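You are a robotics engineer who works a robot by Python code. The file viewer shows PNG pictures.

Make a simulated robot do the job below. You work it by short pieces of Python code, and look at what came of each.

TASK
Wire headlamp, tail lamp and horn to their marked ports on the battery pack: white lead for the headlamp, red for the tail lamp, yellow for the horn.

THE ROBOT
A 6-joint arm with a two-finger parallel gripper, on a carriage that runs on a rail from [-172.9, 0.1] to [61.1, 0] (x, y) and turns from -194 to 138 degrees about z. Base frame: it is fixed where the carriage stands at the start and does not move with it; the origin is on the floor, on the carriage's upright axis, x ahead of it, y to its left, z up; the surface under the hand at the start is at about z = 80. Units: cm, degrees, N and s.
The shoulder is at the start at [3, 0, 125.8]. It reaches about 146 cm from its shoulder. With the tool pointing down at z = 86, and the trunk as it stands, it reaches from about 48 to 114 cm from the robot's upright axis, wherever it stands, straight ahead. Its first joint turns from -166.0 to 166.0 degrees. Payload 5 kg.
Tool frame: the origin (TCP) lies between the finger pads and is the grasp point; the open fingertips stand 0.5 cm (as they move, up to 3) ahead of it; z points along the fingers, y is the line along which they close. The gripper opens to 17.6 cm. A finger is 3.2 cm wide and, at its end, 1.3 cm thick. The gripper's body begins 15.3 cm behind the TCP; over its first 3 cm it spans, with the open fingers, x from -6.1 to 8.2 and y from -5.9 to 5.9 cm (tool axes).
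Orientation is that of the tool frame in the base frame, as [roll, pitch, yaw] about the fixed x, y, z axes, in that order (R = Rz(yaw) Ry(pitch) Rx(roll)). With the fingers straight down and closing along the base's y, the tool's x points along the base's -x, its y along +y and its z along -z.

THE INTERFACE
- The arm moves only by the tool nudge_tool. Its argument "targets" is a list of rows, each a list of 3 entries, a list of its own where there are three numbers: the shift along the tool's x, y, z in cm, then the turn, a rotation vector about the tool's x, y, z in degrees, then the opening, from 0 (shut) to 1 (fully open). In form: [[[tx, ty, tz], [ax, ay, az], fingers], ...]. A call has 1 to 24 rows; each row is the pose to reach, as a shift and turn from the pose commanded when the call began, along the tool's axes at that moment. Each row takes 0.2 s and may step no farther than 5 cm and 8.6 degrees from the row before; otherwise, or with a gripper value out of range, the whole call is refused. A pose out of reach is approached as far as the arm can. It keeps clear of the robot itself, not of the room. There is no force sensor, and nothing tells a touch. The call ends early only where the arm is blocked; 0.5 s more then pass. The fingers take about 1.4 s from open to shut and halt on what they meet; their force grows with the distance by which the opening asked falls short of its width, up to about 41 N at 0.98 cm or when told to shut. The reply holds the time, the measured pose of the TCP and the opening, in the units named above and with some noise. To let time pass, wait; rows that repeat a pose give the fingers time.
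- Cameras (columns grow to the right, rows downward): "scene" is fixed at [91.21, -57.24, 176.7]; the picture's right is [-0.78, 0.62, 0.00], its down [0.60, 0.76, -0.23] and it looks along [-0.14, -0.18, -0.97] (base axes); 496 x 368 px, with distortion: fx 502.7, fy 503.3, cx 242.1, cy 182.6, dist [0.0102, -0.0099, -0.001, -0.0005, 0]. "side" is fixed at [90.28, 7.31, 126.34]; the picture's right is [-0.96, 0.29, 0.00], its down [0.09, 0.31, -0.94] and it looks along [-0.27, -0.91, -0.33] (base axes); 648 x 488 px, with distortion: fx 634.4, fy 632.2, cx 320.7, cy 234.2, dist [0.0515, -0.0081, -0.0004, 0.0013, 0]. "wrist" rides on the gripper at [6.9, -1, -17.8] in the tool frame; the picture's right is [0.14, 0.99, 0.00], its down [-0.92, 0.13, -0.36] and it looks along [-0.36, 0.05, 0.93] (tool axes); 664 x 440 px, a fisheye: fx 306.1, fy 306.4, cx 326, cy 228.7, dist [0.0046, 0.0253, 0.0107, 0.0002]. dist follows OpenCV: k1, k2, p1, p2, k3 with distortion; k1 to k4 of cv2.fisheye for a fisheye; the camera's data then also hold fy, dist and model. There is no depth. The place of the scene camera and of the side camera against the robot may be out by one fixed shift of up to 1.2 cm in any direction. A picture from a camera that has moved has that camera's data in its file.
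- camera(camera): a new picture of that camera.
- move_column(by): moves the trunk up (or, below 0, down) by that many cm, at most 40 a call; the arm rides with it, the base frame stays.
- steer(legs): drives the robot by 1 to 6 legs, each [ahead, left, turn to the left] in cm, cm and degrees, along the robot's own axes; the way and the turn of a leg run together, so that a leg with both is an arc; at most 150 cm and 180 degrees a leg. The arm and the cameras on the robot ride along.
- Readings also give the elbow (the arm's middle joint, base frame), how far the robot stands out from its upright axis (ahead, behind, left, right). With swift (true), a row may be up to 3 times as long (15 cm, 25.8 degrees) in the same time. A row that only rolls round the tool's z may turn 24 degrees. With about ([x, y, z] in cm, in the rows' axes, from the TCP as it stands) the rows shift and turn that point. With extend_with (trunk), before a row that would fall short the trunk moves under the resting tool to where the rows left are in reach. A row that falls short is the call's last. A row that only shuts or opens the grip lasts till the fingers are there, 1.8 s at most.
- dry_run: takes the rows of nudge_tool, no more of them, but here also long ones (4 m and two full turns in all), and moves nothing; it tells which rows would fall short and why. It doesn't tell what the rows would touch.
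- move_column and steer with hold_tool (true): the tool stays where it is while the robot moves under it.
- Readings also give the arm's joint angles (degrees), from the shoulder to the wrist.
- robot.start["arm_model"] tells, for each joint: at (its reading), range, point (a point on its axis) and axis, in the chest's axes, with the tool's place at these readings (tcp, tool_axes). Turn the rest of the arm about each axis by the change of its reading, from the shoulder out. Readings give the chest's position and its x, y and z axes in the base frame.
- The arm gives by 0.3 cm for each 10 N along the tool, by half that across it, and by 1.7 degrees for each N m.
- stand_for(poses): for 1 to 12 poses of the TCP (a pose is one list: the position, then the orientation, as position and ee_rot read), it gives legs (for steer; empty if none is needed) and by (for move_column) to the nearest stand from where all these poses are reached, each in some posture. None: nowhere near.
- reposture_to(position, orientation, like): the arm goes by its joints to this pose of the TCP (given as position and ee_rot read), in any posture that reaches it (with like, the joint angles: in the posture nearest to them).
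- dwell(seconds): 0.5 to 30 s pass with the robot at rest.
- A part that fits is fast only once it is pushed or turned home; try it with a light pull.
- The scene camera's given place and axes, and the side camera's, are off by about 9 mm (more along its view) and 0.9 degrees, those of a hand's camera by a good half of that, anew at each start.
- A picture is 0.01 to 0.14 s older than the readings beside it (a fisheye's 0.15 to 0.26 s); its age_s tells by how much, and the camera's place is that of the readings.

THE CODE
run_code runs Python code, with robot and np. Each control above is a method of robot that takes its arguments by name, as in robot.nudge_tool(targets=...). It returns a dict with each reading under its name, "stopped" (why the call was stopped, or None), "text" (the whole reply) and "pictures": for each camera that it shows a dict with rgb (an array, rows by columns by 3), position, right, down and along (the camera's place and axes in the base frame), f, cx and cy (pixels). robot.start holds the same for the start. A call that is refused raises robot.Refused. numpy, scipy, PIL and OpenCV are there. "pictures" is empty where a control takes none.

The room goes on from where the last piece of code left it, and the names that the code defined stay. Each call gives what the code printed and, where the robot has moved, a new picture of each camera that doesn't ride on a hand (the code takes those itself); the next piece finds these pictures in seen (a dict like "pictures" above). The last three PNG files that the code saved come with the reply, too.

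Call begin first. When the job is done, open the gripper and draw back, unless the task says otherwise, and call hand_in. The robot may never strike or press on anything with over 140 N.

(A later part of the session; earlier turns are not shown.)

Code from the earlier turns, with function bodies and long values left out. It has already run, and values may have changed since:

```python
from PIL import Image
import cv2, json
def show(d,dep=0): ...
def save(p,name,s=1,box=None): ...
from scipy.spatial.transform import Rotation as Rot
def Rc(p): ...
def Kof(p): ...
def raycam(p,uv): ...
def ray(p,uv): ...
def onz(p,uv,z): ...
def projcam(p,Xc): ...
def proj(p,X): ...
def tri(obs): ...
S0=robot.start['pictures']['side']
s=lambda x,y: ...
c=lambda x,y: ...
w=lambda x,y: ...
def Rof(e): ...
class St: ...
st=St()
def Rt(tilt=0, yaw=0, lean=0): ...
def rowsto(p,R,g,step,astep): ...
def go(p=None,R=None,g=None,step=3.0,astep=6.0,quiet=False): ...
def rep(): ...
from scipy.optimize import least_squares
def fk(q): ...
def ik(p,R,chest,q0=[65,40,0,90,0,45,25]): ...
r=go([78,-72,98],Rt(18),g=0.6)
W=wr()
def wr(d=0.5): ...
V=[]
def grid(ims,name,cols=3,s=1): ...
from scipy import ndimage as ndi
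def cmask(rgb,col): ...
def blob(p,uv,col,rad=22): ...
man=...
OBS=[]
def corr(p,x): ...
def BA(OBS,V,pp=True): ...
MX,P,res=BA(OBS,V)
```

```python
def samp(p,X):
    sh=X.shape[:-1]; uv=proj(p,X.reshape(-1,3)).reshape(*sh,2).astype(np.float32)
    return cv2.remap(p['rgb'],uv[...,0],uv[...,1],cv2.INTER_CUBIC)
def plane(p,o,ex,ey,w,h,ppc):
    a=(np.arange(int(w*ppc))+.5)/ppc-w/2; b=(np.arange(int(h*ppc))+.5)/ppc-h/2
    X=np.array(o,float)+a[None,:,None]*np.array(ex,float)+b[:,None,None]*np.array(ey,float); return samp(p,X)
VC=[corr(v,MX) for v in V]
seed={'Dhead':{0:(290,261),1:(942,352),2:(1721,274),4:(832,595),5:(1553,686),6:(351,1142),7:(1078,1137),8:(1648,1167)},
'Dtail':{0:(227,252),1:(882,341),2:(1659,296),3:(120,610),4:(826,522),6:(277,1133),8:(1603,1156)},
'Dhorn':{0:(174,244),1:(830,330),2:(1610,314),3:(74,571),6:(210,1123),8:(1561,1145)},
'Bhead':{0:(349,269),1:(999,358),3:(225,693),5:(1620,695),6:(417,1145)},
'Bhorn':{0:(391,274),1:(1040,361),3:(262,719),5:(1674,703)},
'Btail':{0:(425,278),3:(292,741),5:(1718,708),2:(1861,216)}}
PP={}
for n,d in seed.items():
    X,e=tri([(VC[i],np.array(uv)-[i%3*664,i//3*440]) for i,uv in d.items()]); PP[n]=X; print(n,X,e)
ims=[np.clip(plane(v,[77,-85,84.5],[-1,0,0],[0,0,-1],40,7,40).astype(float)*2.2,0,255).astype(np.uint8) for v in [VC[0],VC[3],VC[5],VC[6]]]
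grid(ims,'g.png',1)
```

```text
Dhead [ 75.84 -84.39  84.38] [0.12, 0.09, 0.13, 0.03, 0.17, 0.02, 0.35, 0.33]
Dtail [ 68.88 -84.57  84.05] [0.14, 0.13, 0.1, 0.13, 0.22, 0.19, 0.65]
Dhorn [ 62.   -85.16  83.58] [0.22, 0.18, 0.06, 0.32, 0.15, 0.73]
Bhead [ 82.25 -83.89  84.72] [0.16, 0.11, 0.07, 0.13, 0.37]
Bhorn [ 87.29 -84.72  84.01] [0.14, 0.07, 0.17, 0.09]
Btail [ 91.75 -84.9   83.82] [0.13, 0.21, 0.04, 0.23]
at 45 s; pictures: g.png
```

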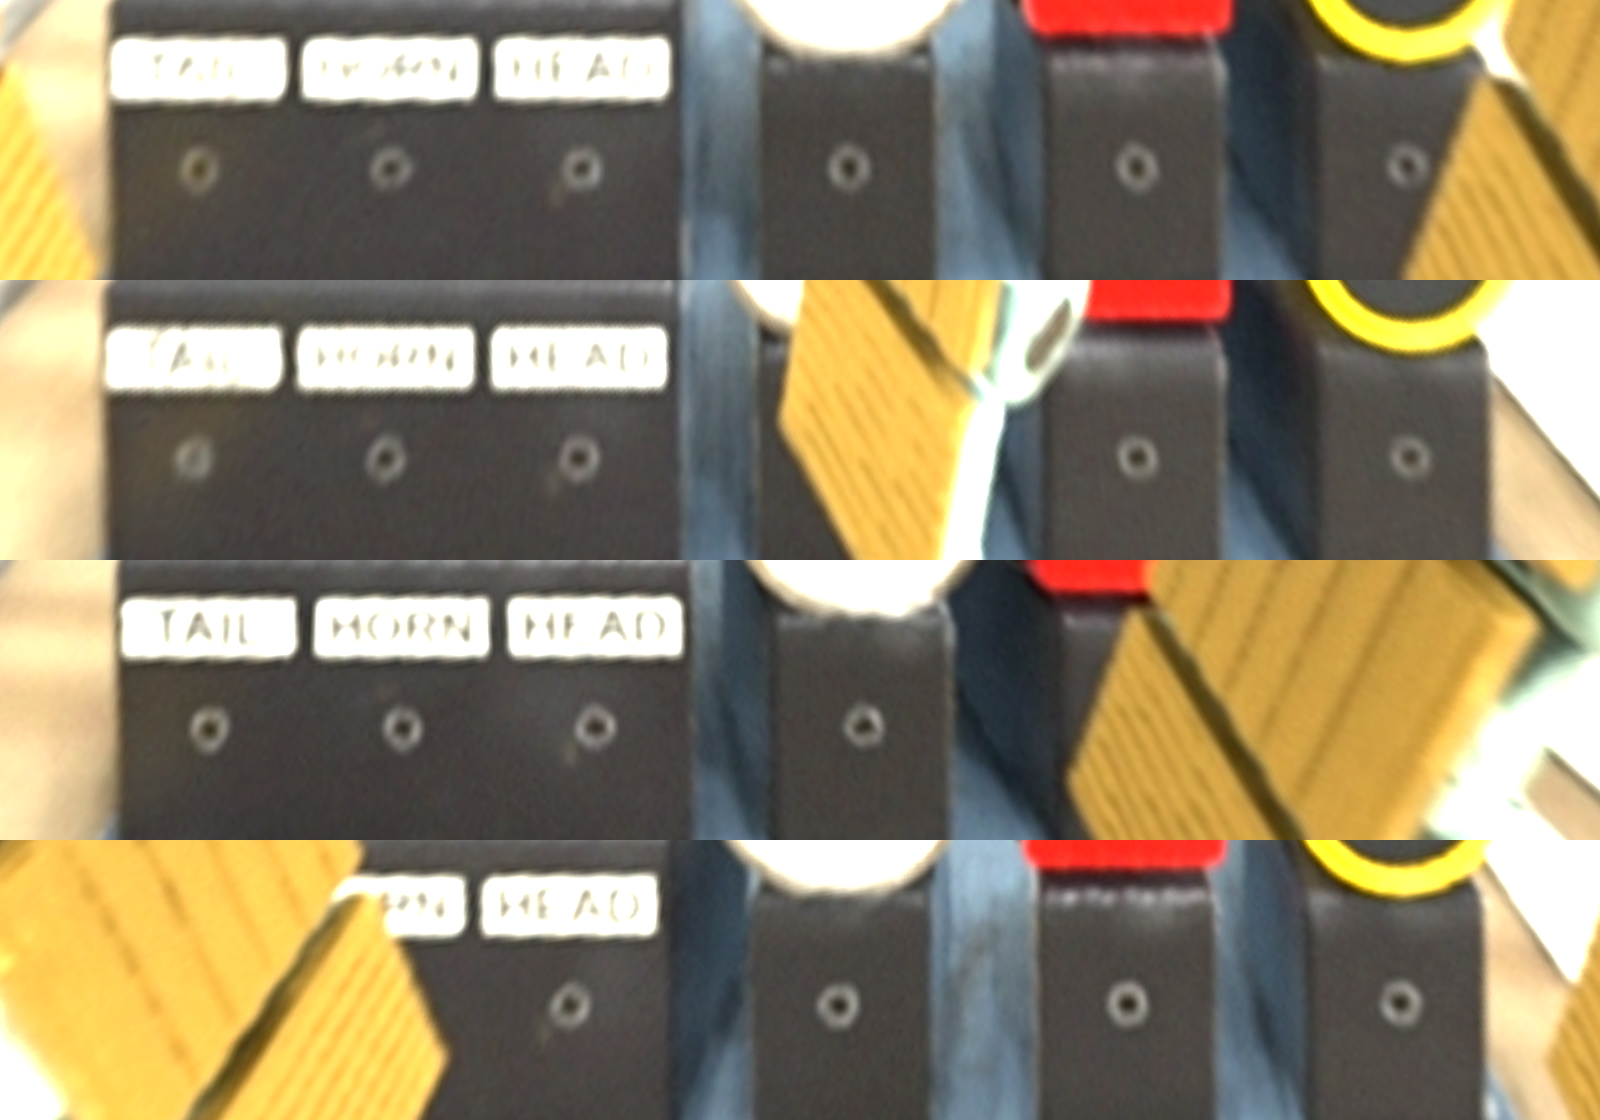

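```python
for p,R in [([78,-73,86],Rt(35)),([68,-76,87],Rt(30)),([88,-76,87],Rt(30))]:
    go(np.array(p)+[0,0,3] if len(V)==9 else st.p,R,g=0.75,quiet=True); go(p,R,g=0.75); V.append(wr())
go([80,-72,92],Rt(18))
VC=[corr(v,MX) for v in V]
def ringT(ppc=40):
    a=(np.arange(56)-27.5)/ppc; r_=np.hypot(a[None],a[:,None])
    return (np.exp(-(r_-0.38)**2/(2*0.11**2))-0.9*np.exp(-r_**2/(2*0.16**2))).astype(np.float32)
def findring(p,X,win=3.0):
    im=plane(p,X,[-1,0,0],[0,0,-1],win,win,40).astype(np.float32).mean(2)
    m=cv2.matchTemplate(im,ringT(),cv2.TM_CCOEFF_NORMED); _,mx,_,loc=cv2.minMaxLoc(m)
    Y=np.array(X)+np.array([-1,0,0])*((loc[0]+28)/40-win/2)+np.array([0,0,-1])*((loc[1]+28)/40-win/2)
    return proj(p,Y)[0],mx,Y,im.max()
PP={'Btail':[92,-84.7,83.9],'Bhorn':[87.2,-84.7,83.9],'Bhead':[82.4,-84.7,83.9],'Dhead':[75.8,-84.7,83.9],'Dtail':[68.7,-84.7,83.9],'Dhorn':[61.9,-84.7,83.9]}
OB2=[]
for n,X in PP.items():
    for i,v in enumerate(VC):
        uv,mx,Y,b=findring(v,X)
        if mx>0.6: OB2.append((n,i,uv))
    print(n,[o[1] for o in OB2 if o[0]==n])
OB3=list(OBS)
for n in ['r1','r2','w1','w2','y1','y2']: pass
MX,P,res=BA(OB2+OB3,V)
for i in range(len(V)): print(i,np.mean([res[k] for k,o in enumerate(OB2+OB3) if o[1]==i],axis=0))
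grid([v['rgb'] for v in V[9:]],'g.png')
```

```text
t 47.5 cmd [ 78. -73.  86.] err [-0.16  0.02 -0.28] rot [-0.1  -0.16  0.01] gap 13.16 q [51.4, 39.1, 0.0, 115.0, -97.2, 21.1, 131.1]
t 50.2 cmd [ 68. -76.  87.] err [-0.21 -0.11 -0.23] rot [-0.1  -0.35  0.  ] gap 13.16 q [61.1, 36.6, 0.0, 116.3, -89.5, 13.8, 115.2]
t 52.8 cmd [ 88. -76.  87.] err [-0.12  0.14 -0.23] rot [-0.1   0.52 -0.4 ] gap 13.16 q [47.9, 43.1, 0.0, 99.5, -55.5, 24.6, 91.2]
t 54.5 cmd [ 80. -72.  92.] err [-0.17  0.05 -0.07] rot [-0.6  -0.48  0.26] gap 13.16 q [53.8, 35.8, 0.0, 103.1, -23.1, 27.6, 55.5]
Btail [0, 1, 2, 4, 5, 7, 8, 11]
Bhorn [0, 1, 2, 3, 4, 5, 7, 8, 9, 11]
Bhead [0, 1, 3, 5, 6, 7, 8, 9, 11]
Dhead [0, 1, 2, 4, 5, 6, 7, 8, 9, 10]
Dtail [0, 1, 2, 3, 4, 6, 9, 10]
Dhorn [0, 1, 2, 3, 4, 6, 10, 11]
rms0 2.5523132042507104
rms 0.4332470675578105 [ 0.67  0.19  0.36 -0.14  0.05 -0.44]
sd [0.04 0.06 0.04 0.08 0.07 0.06 0.03 0.05 0.07]
Bhead [ 82.21 -84.08  84.75]
Bhorn [ 86.82 -84.11  84.7 ]
Btail [ 91.43 -84.1   84.73]
Dhead [ 75.81 -84.07  84.71]
Dhorn [ 62.41 -84.    84.78]
Dtail [ 68.9  -84.07  84.69]
r1 [ 66.65 -71.28  81.35]
r2 [ 60.89 -67.98  81.25]
w1 [ 88.24 -74.31  81.38]
w2 [ 82.32 -77.13  81.34]
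y1 [100.17 -80.99  81.06]
y2 [ 93.66 -79.59  81.21]
0 [-0.07  0.15]
1 [ 0.31 -0.29]
2 [-0.14  0.14]
3 [-0.7  -0.02]
4 [-0.15  0.08]
5 [0.71 0.03]
6 [ 0.26 -0.79]
7 [-0.05  0.33]
8 [-0.27 -0.01]
9 [0.69 0.5 ]
10 [-0.3   0.64]
11 [-0.14 -0.53]
at 54 s; pictures: scene, side, g.png
```

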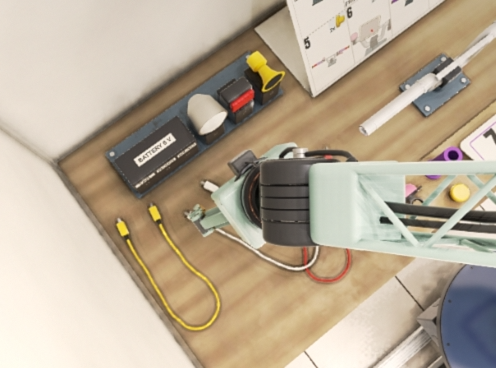

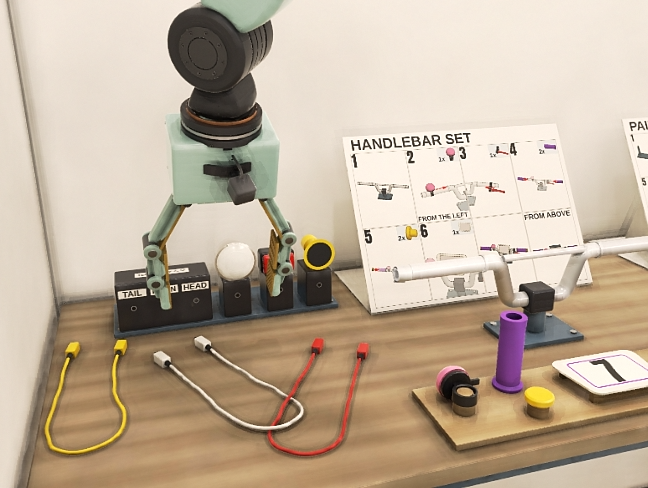

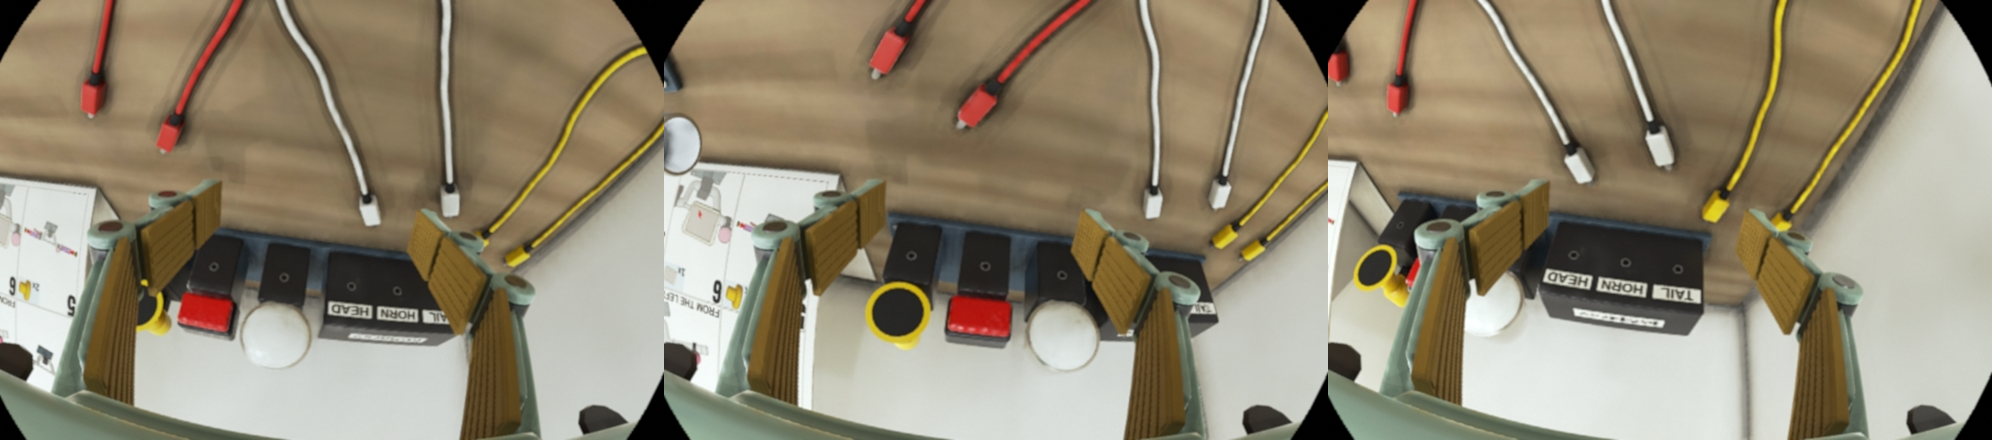

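```python
go([81,-72,87],Rt(5,25),g=0.75); A=corr(wr(),MX)
go([80,-72,92],Rt(18),g=0.75,quiet=True)
F={}
for g in [0.2,0.085,0.0]:
    go(g=g); F[g]=corr(wr(),MX)
ims=[plane(v,[82.3,-77.1,81.4],[1,0,0],[0,-1,0],8,8,60) for v in [A,VC[3],VC[4],VC[7],VC[9],VC[11]]]
grid(ims,'g.png',3)
grid([F[g]['rgb'][120:360,210:450] for g in F],'f.png',3,2.6)
S1=robot.camera(camera='side')['pictures']['side']; save(S1,'s.png',5,(130,180,310,380))
```

```text
t 56.1 cmd [ 81. -72.  87.] err [-0.11  0.01 -0.17] rot [ 0.04 -0.09 -0.09] gap 13.16 q [57.1, 42.2, 0.0, 94.2, -1.0, 38.7, 8.7]
t 59.2 cmd [ 80. -72.  92.] err [-0.18 -0.04 -0.18] rot [ 0.1  -0.29 -0.21] gap 3.53 q [53.9, 36.1, 0.0, 102.4, -22.0, 28.5, 54.6]
t 60.7 cmd [ 80. -72.  92.] err [-0.18 -0.04 -0.18] rot [ 0.1  -0.29 -0.21] gap 1.43 q [53.9, 36.1, 0.0, 102.4, -22.0, 28.5, 54.6]
t 61.8 cmd [ 80. -72.  92.] err [-0.19 -0.04 -0.18] rot [ 0.1  -0.29 -0.21] gap 0.0 q [53.9, 36.1, 0.0, 102.4, -22.0, 28.5, 54.6]
at 62 s; pictures: scene, side, g.png, f.png, s.png
```

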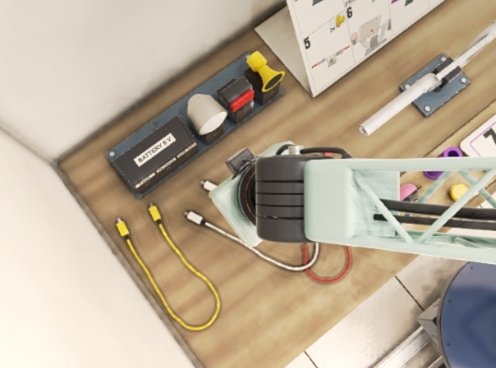

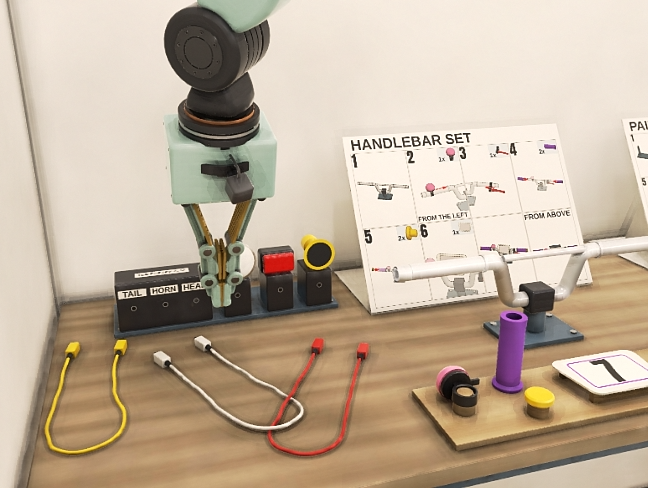

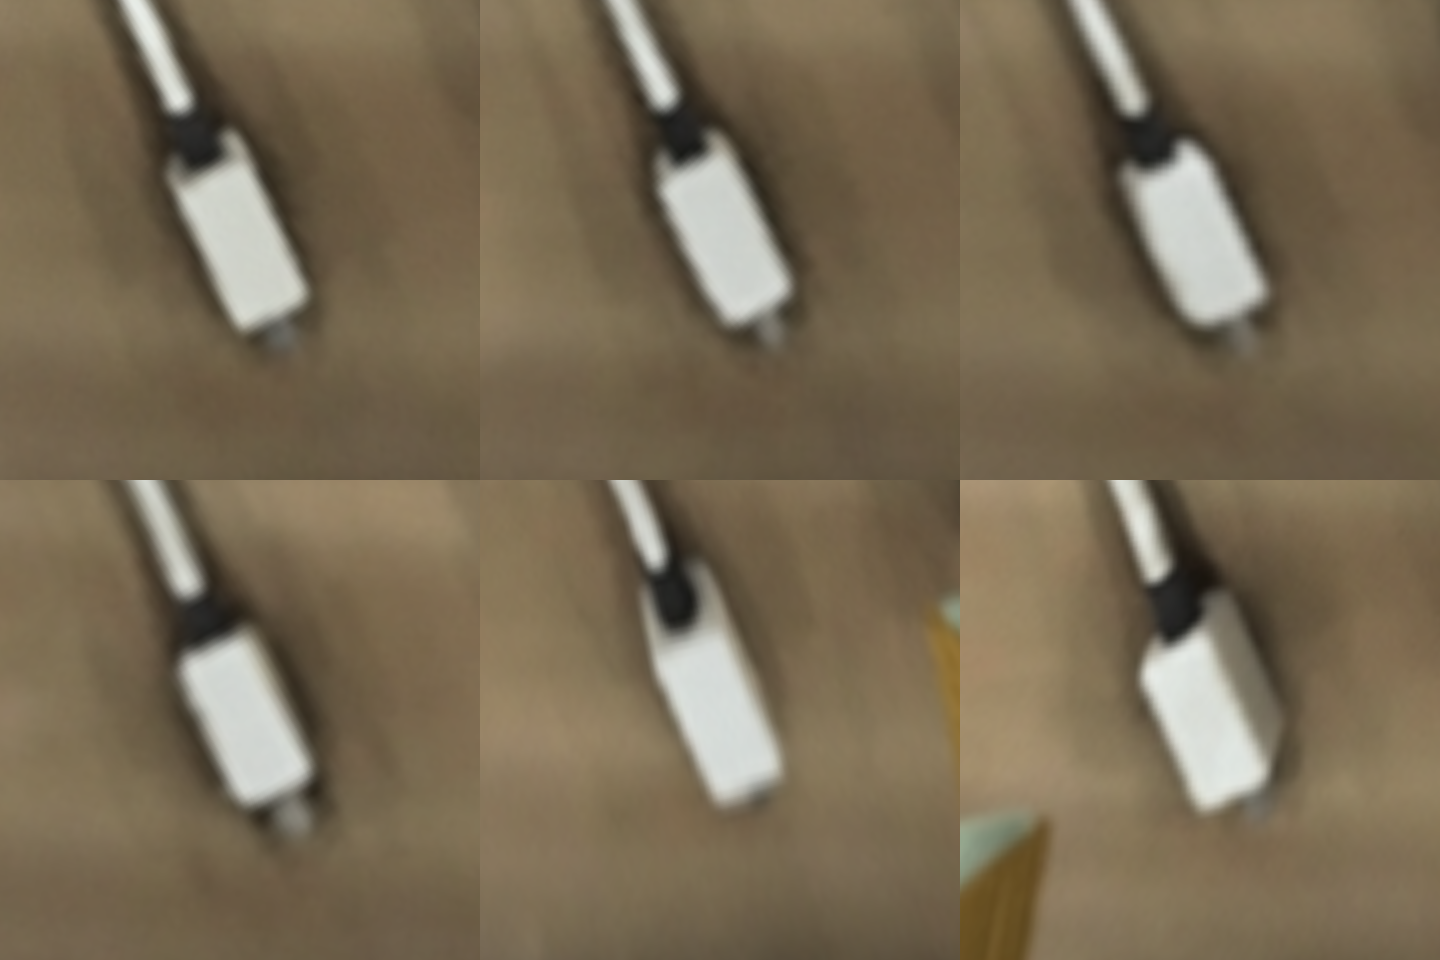

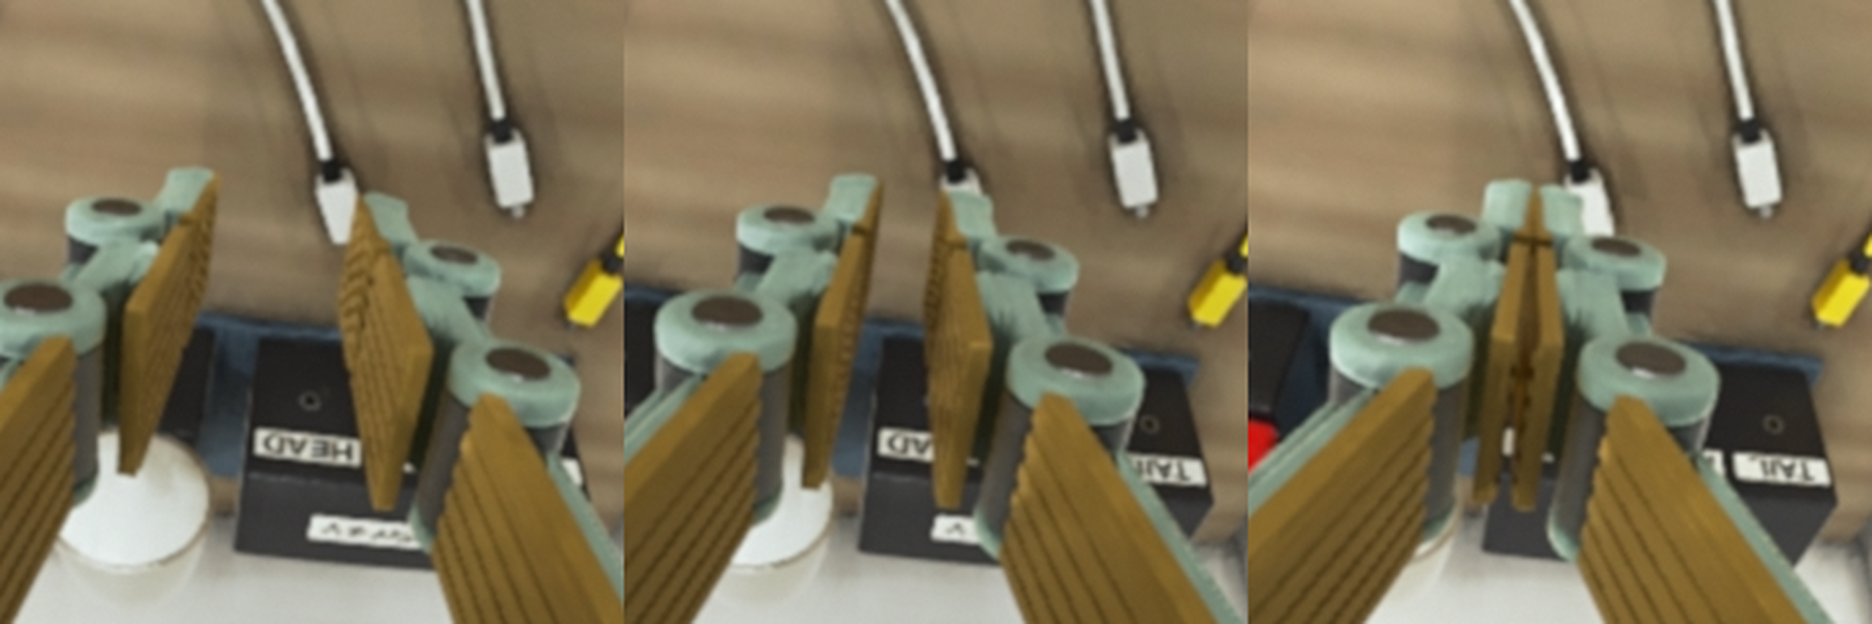

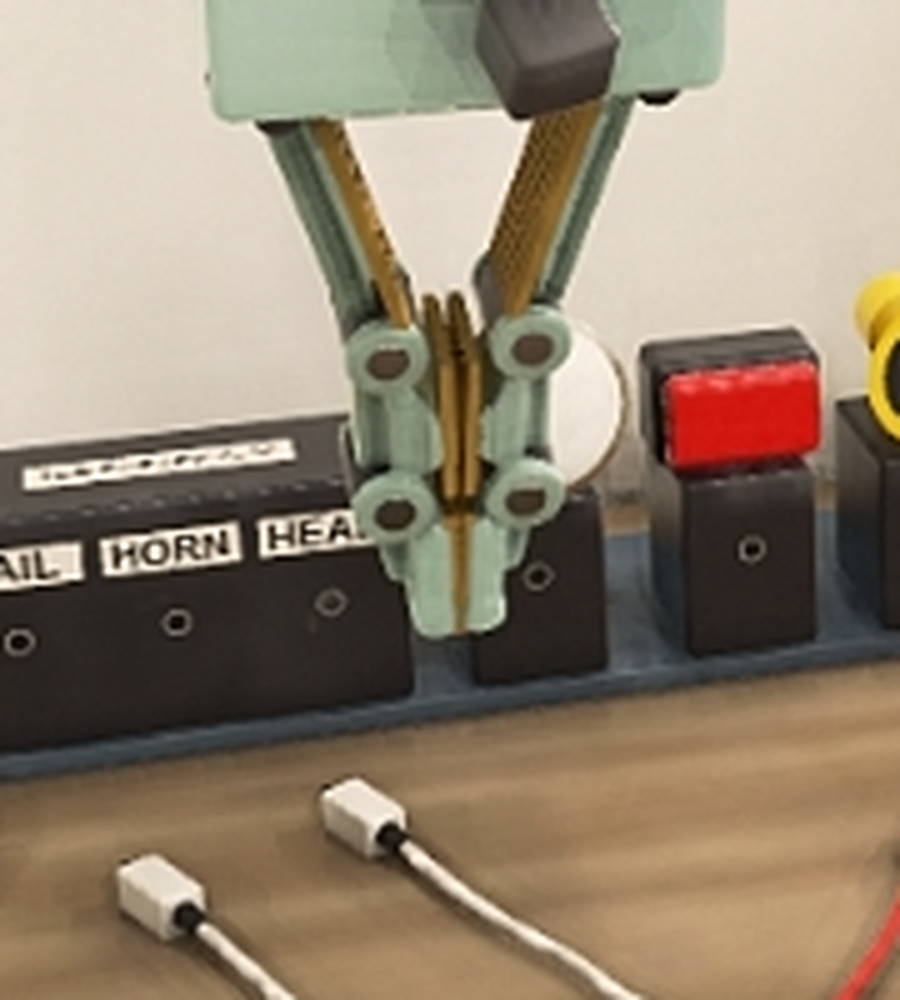

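```python
mt=np.mean([v['mR'].T@(np.array(v['position'])-v['mp']) for v in V],axis=0)
mR=Rot.from_matrix([v['mR'].T@Rc(v) for v in V]).mean().as_matrix()
print(mt,mR.T)
def toolpose(p): # tool pose from the (uncorrected) camera data
    R=Rc(p)@mR.T; return np.array(p['position'])-R@mt,R
TC=dict(V[0]); TC['position']=mt; TC['right'],TC['down'],TC['along']=mR.T; TC=corr(TC,MX); print(TC['position'])
def onplane(p,uv,ax,val):
    o,d=ray(p,uv); return o+d*(val-o[ax])/d[ax]
ff=lambda x,y:(210+(x%624)/2.6-.3,120+y/2.6-.3)
for uv,yy in [((218,175),-1.76),((360,194),1.76),((882,180),-.715),((942,190),.715),((1535,186),0)]:
    print(onplane(TC,ff(*uv),0,1.6), onplane(TC,ff(*uv),1,yy))
# side camera: correct its pose against ports and plugs
sp={'Btail':s(402,325),'Bhorn':s(496,314),'Bhead':s(589,301),'Dhead':s(712,286),'Dtail':s(841,269),'Dhorn':s(957,255),'y1':s(219,448),'y2':s(362,440),'w1':s(486,476),'w2':s(608,428),'r1':s(952,436),'r2':s(1088,450)}
Pm={k:(v-[0,0,.45] if len(k)==2 else v) for k,v in P.items()}
def fs(z): return np.r_[np.concatenate([proj(corr(S0,z),Pm[k])[0]-uv for k,uv in sp.items()]),z*0.3]
o=least_squares(fs,np.zeros(6)); SX=o.x; print(SX,o.fun[:-6].reshape(-1,2).T)
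SC=corr(S1,SX)
tp,tR=toolpose(wr(0)); print(tp)
for z in [2,2.5,3]: print(z,(proj(SC,tp+tR@[1.6,0,z])-[130,180]+.5)*5)
```

```text
[  6.85  -0.93 -17.86] [[ 0.14  0.99 -0.  ]
 [-0.92  0.13 -0.36]
 [-0.36  0.05  0.93]]
[  6.64  -0.22 -17.59]
[ 1.6  -1.69  2.16] [ 1.35 -1.76  3.14]
[1.6  2.   2.28] [2.14 1.76 0.16]
[ 1.6  -0.66  2.21] [ 0.92 -0.72  4.88]
[1.6  0.89 2.05] [ 2.41  0.72 -1.12]
[1.6  0.1  2.01] [ 3.17  0.   -4.1 ]
[0.   1.9  0.21 1.21 0.46 0.35] [[-0.21  0.12 -0.15  0.17 -0.01  0.11 -0.04  0.32  0.15  0.01 -0.27 -0.18]
 [-0.63 -0.68 -0.38 -0.18  0.35 -0.02  1.27  0.67 -0.99  0.03 -0.07  0.59]]
[ 79.84 -72.11  91.63]
2 [[466.11 621.75]]
2.5 [[466.01 635.63]]
3 [[465.91 649.41]]
at 62 s; pictures: none, as the robot has not moved
```

```python
def raybox(o,d,h):
    with np.errstate(divide='ignore',invalid='ignore'):
        t1=(-h-o)/d;t2=(h-o)/d
    tn=np.minimum(t1,t2);tf=np.maximum(t1,t2); ax=tn.argmax(1); t=tn.max(1); ok=t<tf.min(1)
    return np.where(ok,t,np.inf),ax
def raycyl(o,d,r,x0,x1):
    a=d[:,1]**2+d[:,2]**2;b=o[1]*d[:,1]+o[2]*d[:,2];c_=o[1]**2+o[2]**2-r*r; D=b*b-a*c_; sq=np.sqrt(np.maximum(D,0))
    t1=(-b-sq)/a;t2=(-b+sq)/a; u1=(x0-o[0])/d[:,0];u2=(x1-o[0])/d[:,0]
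    tn=np.maximum(t1,np.minimum(u1,u2));tf=np.minimum(t2,np.maximum(u1,u2))
    return np.where((D>0)&(tn<tf),tn,np.inf)
def plugR(yaw,pitch=0,roll=0): # plug x = toward the pin; yaw 0 = -y
    return Rot.from_euler('xyz',[roll,pitch,yaw-90],degrees=True).as_matrix()
SS=4
class Patch:
    def __init__(s_,p,X,rad_cm=2.9):
        uv=proj(p,X)[0]; dist=np.linalg.norm(np.array(p['position'])-X); rad=int(rad_cm/dist*p['f'])+1
        u0,v0=int(round(uv[0]))-rad,int(round(uv[1]))-rad; n=2*rad+1; s_.n=n; s_.ok=u0>=0 and v0>=0 and u0+n<=664 and v0+n<=440
        if not s_.ok: return
        s_.img=p['rgb'][v0:v0+n,u0:u0+n].astype(float); a=(np.arange(n*SS)+.5)/SS-.5
        uu,vv=np.meshgrid(u0+a,v0+a); s_.d=raycam(p,np.c_[uu.ravel(),vv.ravel()])@Rc(p).T; s_.o=np.array(p['position']); s_.u0=u0;s_.v0=v0;s_.p=p
    def lab(s_,c_,R,dm):
        L,Wd,H,pl,pr,rl,rr=dm; o=R.T@(s_.o-c_); d=s_.d@R
        tb,ax=raybox(o,d,np.array([L,Wd,H])/2); tp=raycyl(o,d,pr,L/2,L/2+pl); tr=raycyl(o,d,rr,-L/2-rl,-L/2); tc=raycyl(o,d,0.22,-L/2-rl-3,-L/2-rl)
        T=np.stack([tb,tp,tr,tc]); k=T.argmin(0); l=np.where(k==0,1+ax,3+k); l[~np.isfinite(T.min(0))]=0
        return l.reshape(s_.n*SS,s_.n*SS)
    def cov(s_,l,ks,sig=0.85):
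        return np.stack([cv2.resize(cv2.GaussianBlur(np.isin(l,k).astype(np.float32),(0,0),sig*SS),(s_.n,s_.n),interpolation=cv2.INTER_AREA) for k in ks],-1)
def chroma(img,col):
    if col=='r': return img[...,0]-1.25*img[...,1]
    if col=='y': return img[...,1]-1.35*img[...,2]
    return img[...,2]
def resid(pt,c_,R,dm,col):
    l=pt.lab(c_,R,dm); A_=pt.cov(l,[[0],[1],[2],[3],[4],[5],[6]]).reshape(-1,7).astype(float); y=chroma(pt.img,col).ravel()
    co=np.linalg.solve(A_.T@A_+0.05*np.eye(7),A_.T@y); return A_@co-y
VC=[corr(v,MX) for v in V]
import time; t0=time.time()
sets={'r1':[0,2,3,4,5,6,7,9,10,11],'r2':[0,2,5,6,7,9,10]}
pts={n:[q for q in [Patch(VC[i],P[n],2.4) for i in I] if q.ok] for n,I in sets.items()}
def ff_(z):
    dm=[z[0],z[1],z[2],0.9,0.25,z[3],z[4]]
    return np.concatenate([resid(q,np.array([z[6+3*k],z[7+3*k],z[5]]),plugR(z[8+3*k]),dm,'r') for k,n in enumerate(pts) for q in pts[n]])
def gn(f,z,h,it=8):
    z=np.array(z,float);h=np.array(h,float)
    for _ in range(it):
        r0=f(z); J=np.stack([(f(z+h[i]*np.eye(len(z))[i])-f(z-h[i]*np.eye(len(z))[i]))/2 for i in range(len(z))],1)
        dz=-np.linalg.solve(J.T@J+1e-3*np.mean(np.diag(J.T@J))*np.eye(len(z)),J.T@r0); z=z+np.clip(dz,-6,6)*h
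        if np.abs(dz).max()<0.1: break
    return z,np.sqrt(np.mean(f(z)**2))
z,e=gn(ff_,[2.7,1.3,1.5,0.9,0.36,80.8,66.65,-71.2,-36,60.9,-67.95,-36],[.04,.04,.04,.05,.03,.04,.04,.04,1,.04,.04,1],6); print(z,e,time.time()-t0)
```

```text
[  2.6    1.29   1.09   0.96   0.36  80.89  66.64 -71.25 -30.53  60.94 -67.94 -31.29] 7.0205333481119645 64.22070932388306
at 62 s; pictures: none, as the robot has not moved
```

```python
g_=lambda i,x,y:(VC[i],(x-i%3*664,y-i//3*440))
g2=lambda i,x,y:(VC[i],(x-(i-9)*664,y))
print('horn',*tri([g_(0,155,277),g_(1,809,360),g_(2,1603,353),g_(3,32,591),g_(6,191,1166),g_(7,1020,1251),g_(8,1533,1159),g2(10,897,312),g2(11,1376,266)]))
print('head',*tri([g_(0,282,304),g_(1,935,387),g_(2,1732,317),g_(4,798,601),g_(5,1535,732),g_(6,352,1192),g_(8,1634,1195),g2(9,275,333),g2(10,1062,335)]))
ims=[plane(v,[70,-83.2,89],[-1,0,0],[0,0,-1],24,12,35) for v in [VC[10],VC[6],VC[9],corr(S0,SX)]]
grid(ims,'g.png',2)
# knuckle caps in the tool frame: wrist + side
tp,tR=np.array(st.last['position']),Rof(st.last['ee_rot'])
ST=dict(SC); ST['position']=tR.T@(SC['position']-tp); ST['right'],ST['down'],ST['along']=(tR.T@Rc(SC)).T
s5=lambda x,y:(130+x/5-.4,180+y/5-.4)
for a,b in [((1448,224),(527,498)),((1614,247),(392,512)),((1403,324),(532,346)),((1648,358),(386,362)),((1535,186),(460,630))]:
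    print(tri([(TC,ff(*a)),(ST,s5(*b))]))
```

```text
horn [ 62.25 -84.49  89.75] [0.25, 0.24, 0.22, 0.08, 0.08, 0.36, 0.14, 0.12, 0.25]
head [ 75.76 -84.51  90.02] [0.11, 0.36, 0.18, 0.38, 0.09, 0.12, 0.12, 0.04, 0.14]
(array([ 1.48, -1.62, -1.76]), [0.03, 0.03])
(array([ 1.48,  1.9 , -1.77]), [0.04, 0.04])
(array([ 1.42, -1.7 , -6.72]), [0.04, 0.04])
(array([ 1.38,  2.05, -6.64]), [0.02, 0.02])
(array([1.41, 0.13, 2.68]), [0.02, 0.02])
at 62 s; pictures: g.png
```

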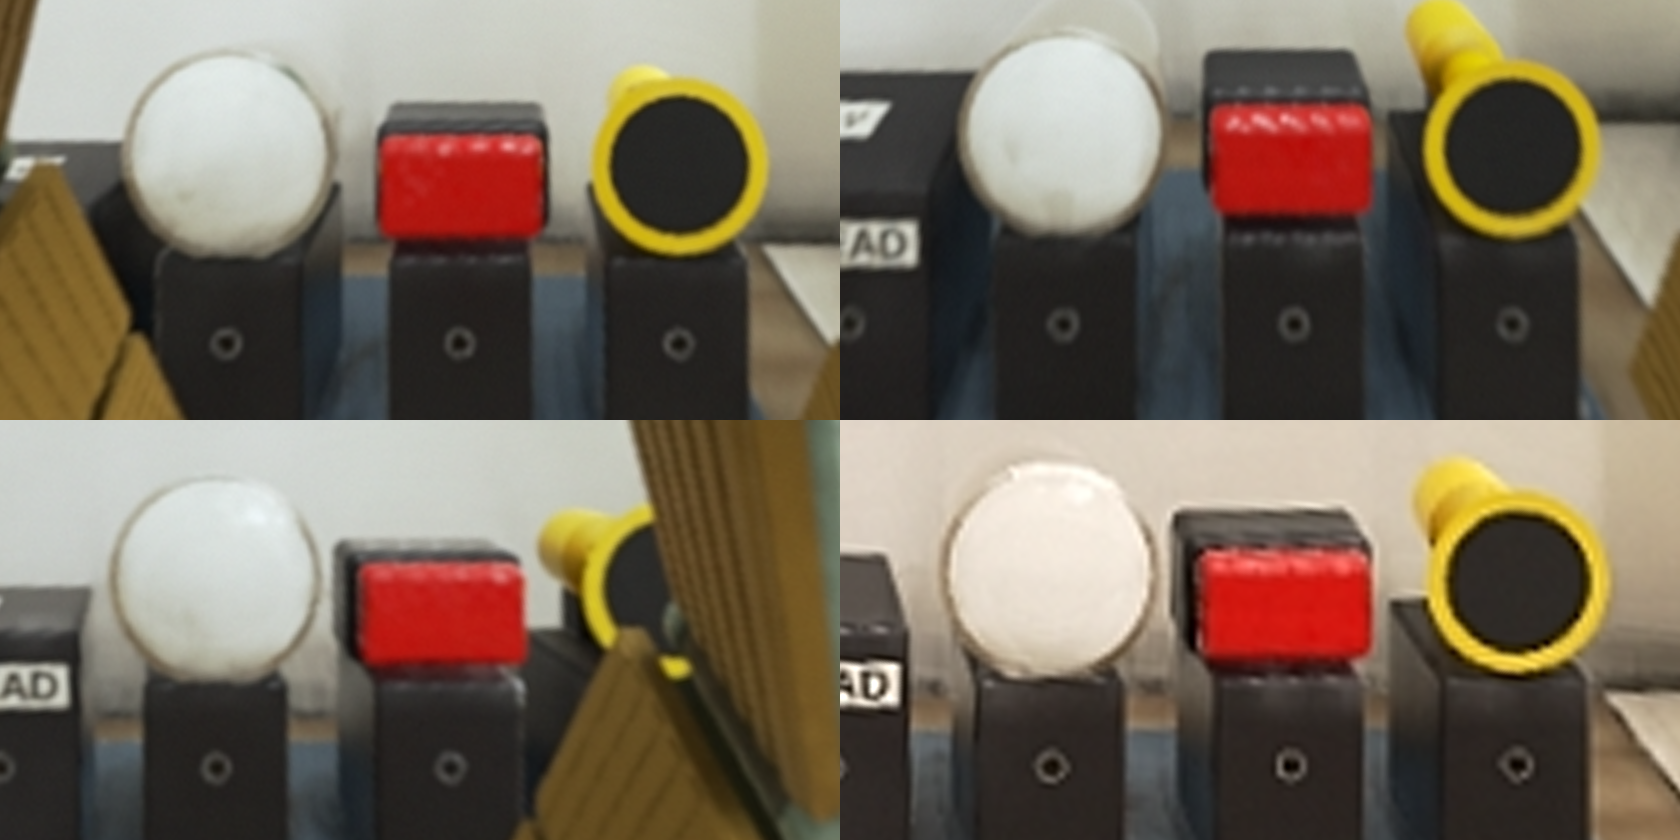

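```python
def withpose(v,p,R):
    q=dict(v); q['position']=p+R@mt; q['right'],q['down'],q['along']=(R@mR).T; return q
import io,contextlib
for nm,VV in [('meas',[withpose(v,v['mp'],v['mR']) for v in V]),('cmd',[withpose(v,v['tp'],v['tR']) for v in V])]:
    b=io.StringIO()
    with contextlib.redirect_stdout(b): BA(OB2+OB3,VV)
    print(nm,b.getvalue().split('\n')[1])
for k in range(3):
    q=wr(0.5); print(q['position'],q['mp'],toolpose(q)[0])
for i,uv in [(7,(1255,1000)),(4,(803,782)),(3,(296,806)),(5,(1763,765)),(2,(1921,256))]: print(onz(*g_(i,*uv),80.2))
print(tri([g_(7,1255,1000),g_(4,803,782),g_(3,296,806),g_(5,1763,765),g_(2,1921,256)]))
print(tri([g_(1,1239,32),g_(3,616,565),g_(8,1926,895)]))
im=plane(VC[4],[88,-72,80.3],[1,0,0],[0,-1,0],40,50,22); Image.fromarray(im).save('g.png')
```

```text
meas rms 0.5452248155238006 [ 0.53  0.13  0.33 -0.13  0.08 -0.33]
cmd rms 0.3825388281922611 [ 0.44  0.23  0.42  0.09  0.36 -0.41]
[ 78.88 -60.06 106.49] [ 79.82 -72.04  91.82] [ 79.84 -72.1   91.63]
[ 78.88 -60.07 106.49] [ 79.82 -72.04  91.82] [ 79.84 -72.11  91.63]
[ 78.88 -60.07 106.49] [ 79.81 -72.04  91.82] [ 79.84 -72.11  91.63]
[103.19 -99.5   80.2 ]
[ 103.97 -100.     80.2 ]
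[103.4  -99.31  80.2 ]
[103.71 -99.64  80.2 ]
[ 103.88 -100.01   80.2 ]
(array([103.38, -99.36,  80.48]), [0.3, 0.28, 0.26, 0.15, 0.21])
(array([103.28, -43.65,  80.25]), [0.11, 0.37, 0.34])
at 64 s; pictures: scene, side, g.png
```

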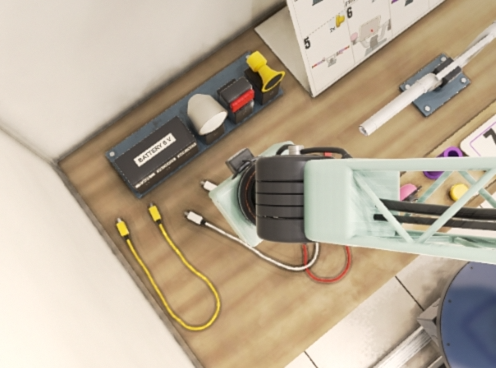

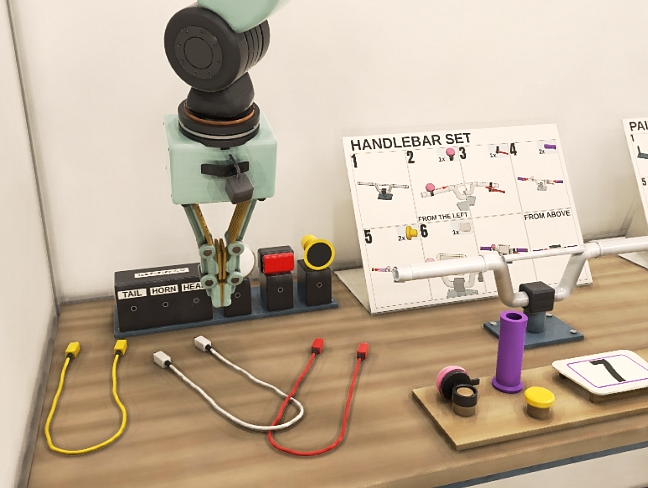

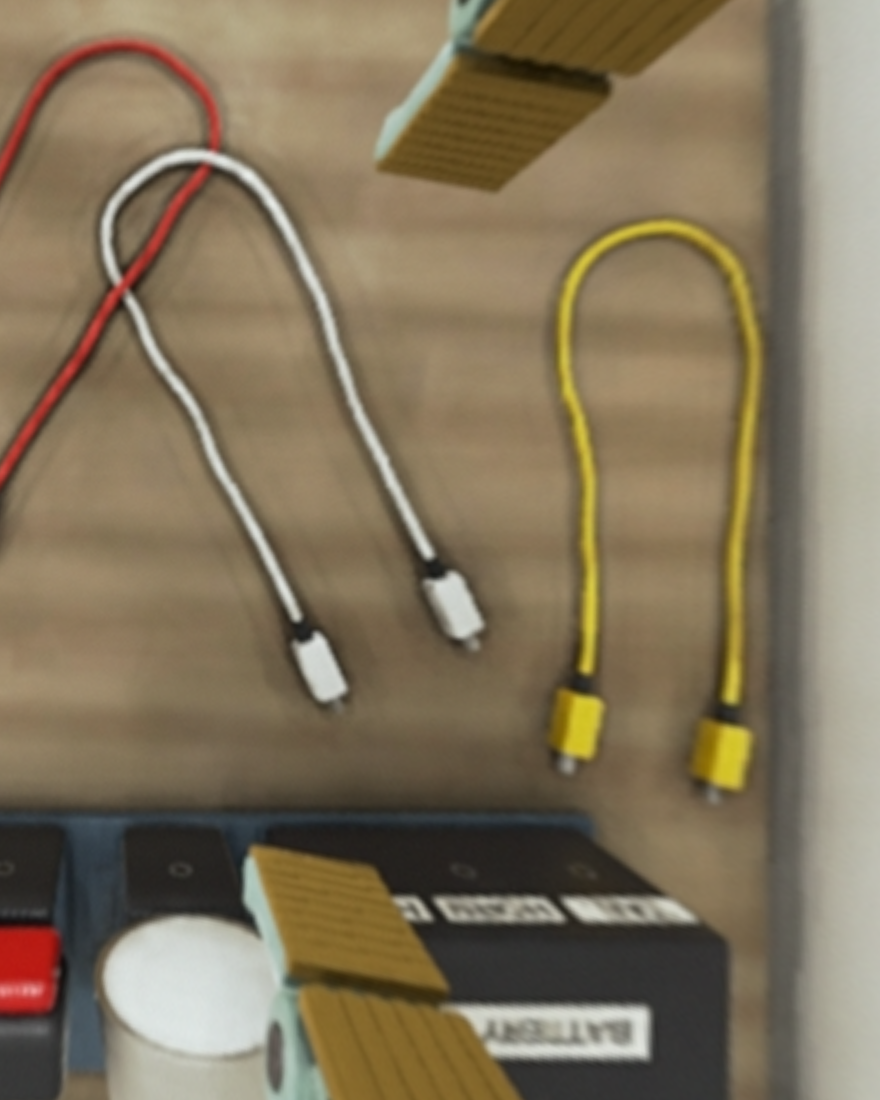

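```python
VV=[withpose(v,v['tp'],v['tR']) for v in V]
MX,P,res=BA(OB2+OB3,VV)
VC=[corr(v,MX) for v in VV]
TC=dict(V[0]); TC['position']=mt; TC['right'],TC['down'],TC['along']=mR.T; TC=corr(TC,MX); print(TC['position'])
def look(d=0.5):
    v=wr(d); q=corr(withpose(v,v['tp'],v['tR']),MX); q['raw']=v; return q
def intool(q):
    t=dict(TC); t['rgb']=q['rgb']; return t
for uv in [(218,175),(360,194),(882,180),(942,190),(1535,186),(1448,224),(1614,247)]: print(onplane(TC,ff(*uv),0,1.5))
def fitplug(views,c0,yaw0,col,dm,free=(0,1,3),pitch=0,roll=0,rad=2.5):
    pts=[q for q in [Patch(v,np.array(c0),rad) for v in views] if q.ok]
    base=np.r_[c0,yaw0,pitch,roll].astype(float); free=list(free)
    def f(z):
        b=base.copy(); b[free]=z; return np.concatenate([resid(q,b[:3],plugR(*b[3:]),dm,col) for q in pts])
    z,e=gn(f,base[free],np.array([.04,.04,.04,1,1.5,2])[free],10); base[free]=z; return base,e,pts
def overlay(pts,b,dm,s=10):
    out=[]
    for q in pts:
        l=q.lab(b[:3],plugR(*b[3:]),dm); n=480
        im=cv2.resize(q.img.astype(np.uint8),(n,n),interpolation=cv2.INTER_CUBIC); L=cv2.resize(l.astype(np.uint8),(n,n),interpolation=cv2.INTER_NEAREST)
        ed=(L!=np.roll(L,1,0))|(L!=np.roll(L,1,1)); im[ed]=[0,255,255]; out.append(im)
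    return out
pts=[Patch(VC[i],P['w2'],2.6) for i in [0,3,4,5,6,7,9,10,11]]
def ff_(z):
    dm=[z[0],z[1],z[2],z[9],0.25,z[3],z[4]]
    return np.concatenate([resid(q,np.array([z[6],z[7],z[5]]),plugR(z[8]),dm,'w') for q in pts])
z,e=gn(ff_,[2.6,1.3,1.3,0.95,0.36,81.0,P['w2'][0],P['w2'][1],26,0.9],[.04,.04,.04,.05,.03,.04,.04,.04,1,.05],6); print(z,e)
dm=[z[0],z[1],z[2],z[9],0.25,z[3],z[4]]
grid(overlay(pts,np.array([z[6],z[7],z[5],z[8],0,0]),dm),'g.png',3)
```

```text
rms0 2.297313843476383
rms 0.3825388281922611 [ 0.44  0.23  0.42  0.09  0.36 -0.41]
sd [0.03 0.05 0.04 0.07 0.06 0.05 0.02 0.04 0.05]
Bhead [ 82.35 -84.11  84.76]
Bhorn [ 86.96 -84.06  84.77]
Btail [ 91.6  -84.08  84.75]
Dhead [ 75.95 -84.04  84.81]
Dhorn [ 62.51 -84.13  84.76]
Dtail [ 69.05 -83.97  84.89]
r1 [ 66.61 -71.36  81.16]
r2 [ 60.73 -68.08  80.94]
w1 [ 88.41 -74.32  81.26]
w2 [ 82.45 -77.17  81.22]
y1 [100.5  -81.01  80.89]
y2 [ 93.9  -79.6   81.11]
[  6.54  -0.44 -17.55]
[ 1.5  -1.84  2.59]
[1.5  1.92 2.72]
[ 1.5  -0.79  2.64]
[1.5  0.79 2.49]
[ 1.5  -0.02  2.44]
[ 1.5  -1.78 -1.77]
[ 1.5   1.72 -1.75]
[  2.67   1.26   1.05   0.92   0.43  81.05  82.42 -77.03  24.26   0.86] 12.665409338353108
at 64 s; pictures: g.png
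```

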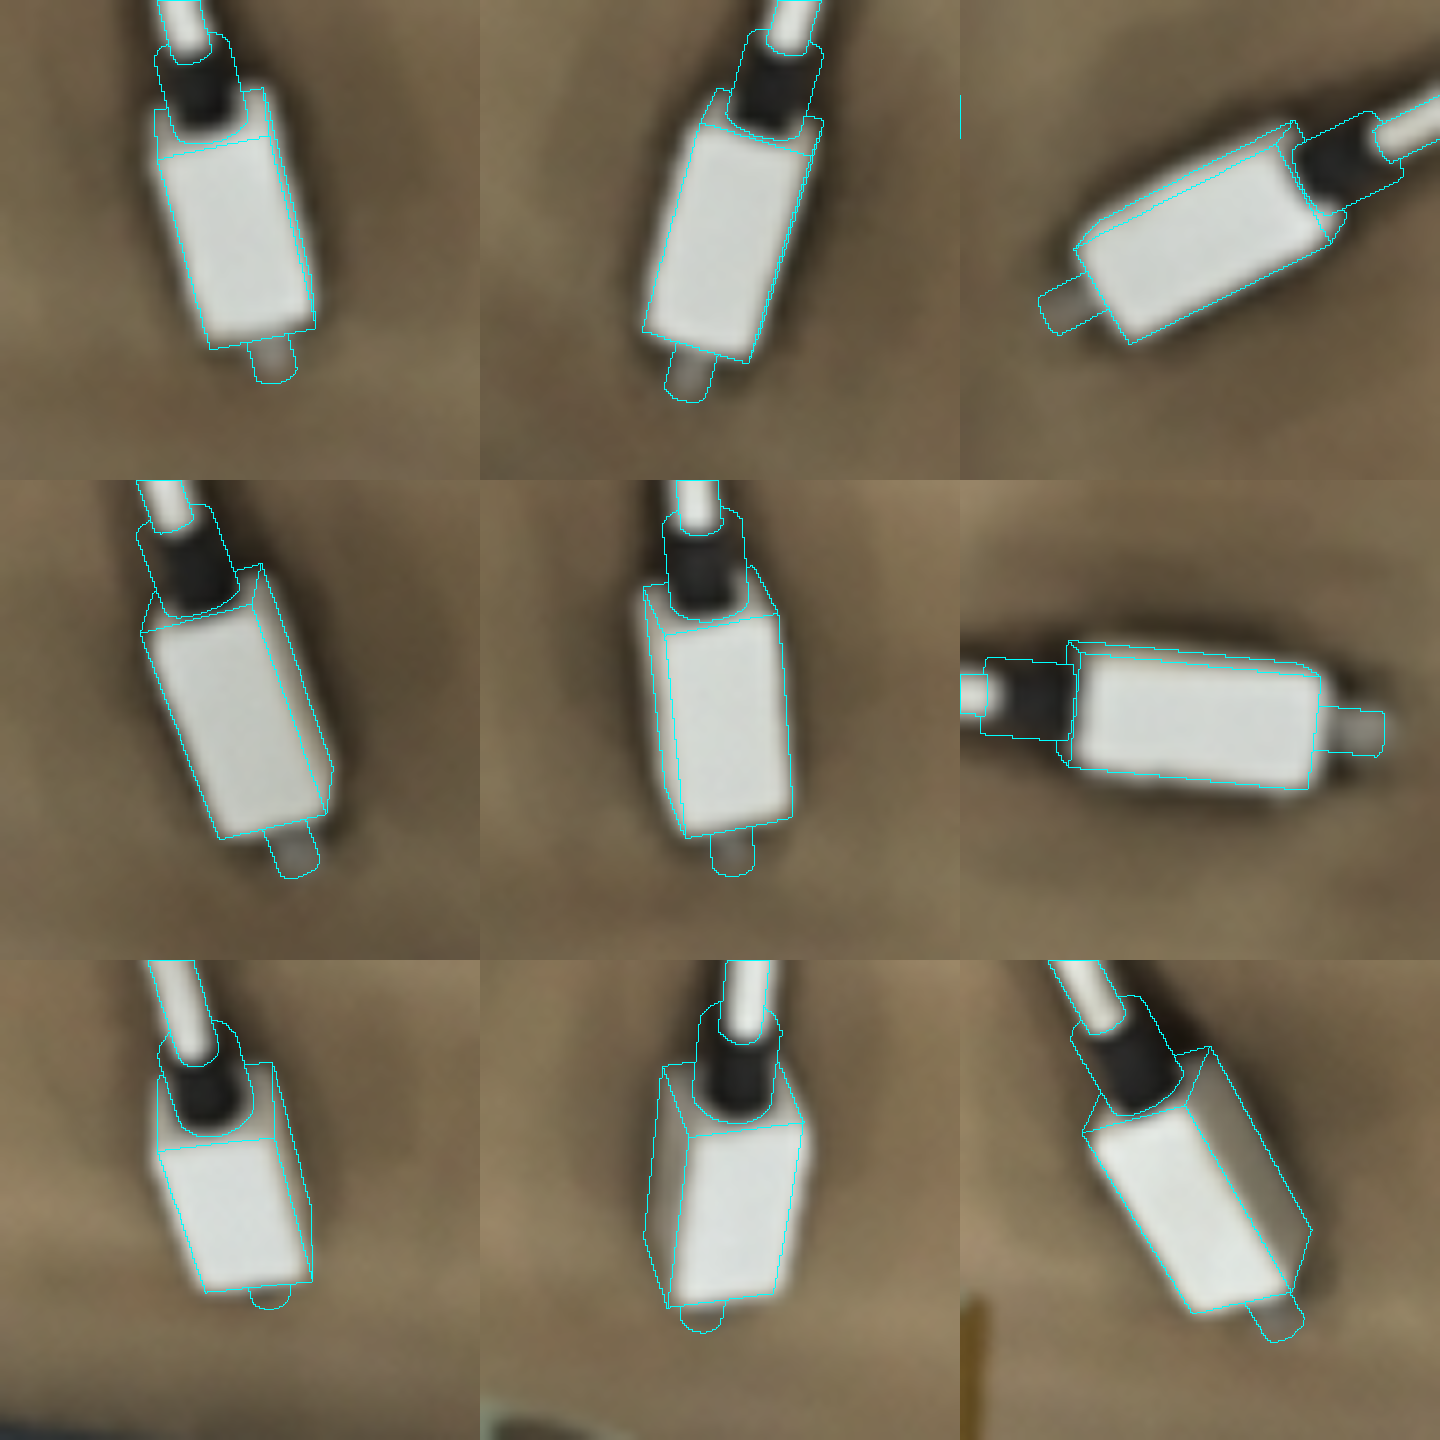

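```python
DM=[2.62,1.22,1.15,0.9,0.25,0.92,0.4]; ZC=80.98; TILT=6
PORT={k:np.array([P[k][0],-84.07,84.78]) for k in P if len(k)>2}
def grasp_pose(c_,yaw,tilt=TILT,lean=0,xo=-0.8,tipz=80.65):
    R=Rt(tilt,yaw,lean); pz=tipz-(R@[0,0,2.7])[2]
    zc=(c_[2]-pz-R[2,0]*xo)/R[2,2]
    return np.array(c_)-R@[xo,0,zc],R
c_=np.array([82.42,-77.03,ZC]); p,R=grasp_pose(c_,24.3); print(p)
go(p+[0,0,7],R,g=0.2); go(p+[0,0,2.5])
q=look(); b,e,pts=fitplug([q],c_,24.3,'w',DM); print(b,e)
grid(overlay(pts,b,DM),'g.png',1); save(q,'w.png',4,(230,130,430,330))
```

```text
[ 81.99 -76.07  83.34]
t 65.3 cmd [ 81.99 -76.07  90.34] err [-0.21 -0.02 -0.18] rot [ 0.1   0.26 -0.02] gap 3.5 q [57.9, 42.8, 0.0, 87.8, -1.3, 43.7, 8.6]
t 66.1 cmd [ 81.99 -76.07  85.84] err [-0.17 -0.07 -0.19] rot [-0.09 -0.04 -0.2 ] gap 3.5 q [58.0, 45.2, 0.0, 89.2, -1.4, 39.6, 8.9]
[ 82.45 -77.02  80.98  24.56   0.     0.  ] 19.260689132117143
at 67 s; pictures: scene, side, g.png, w.png
```

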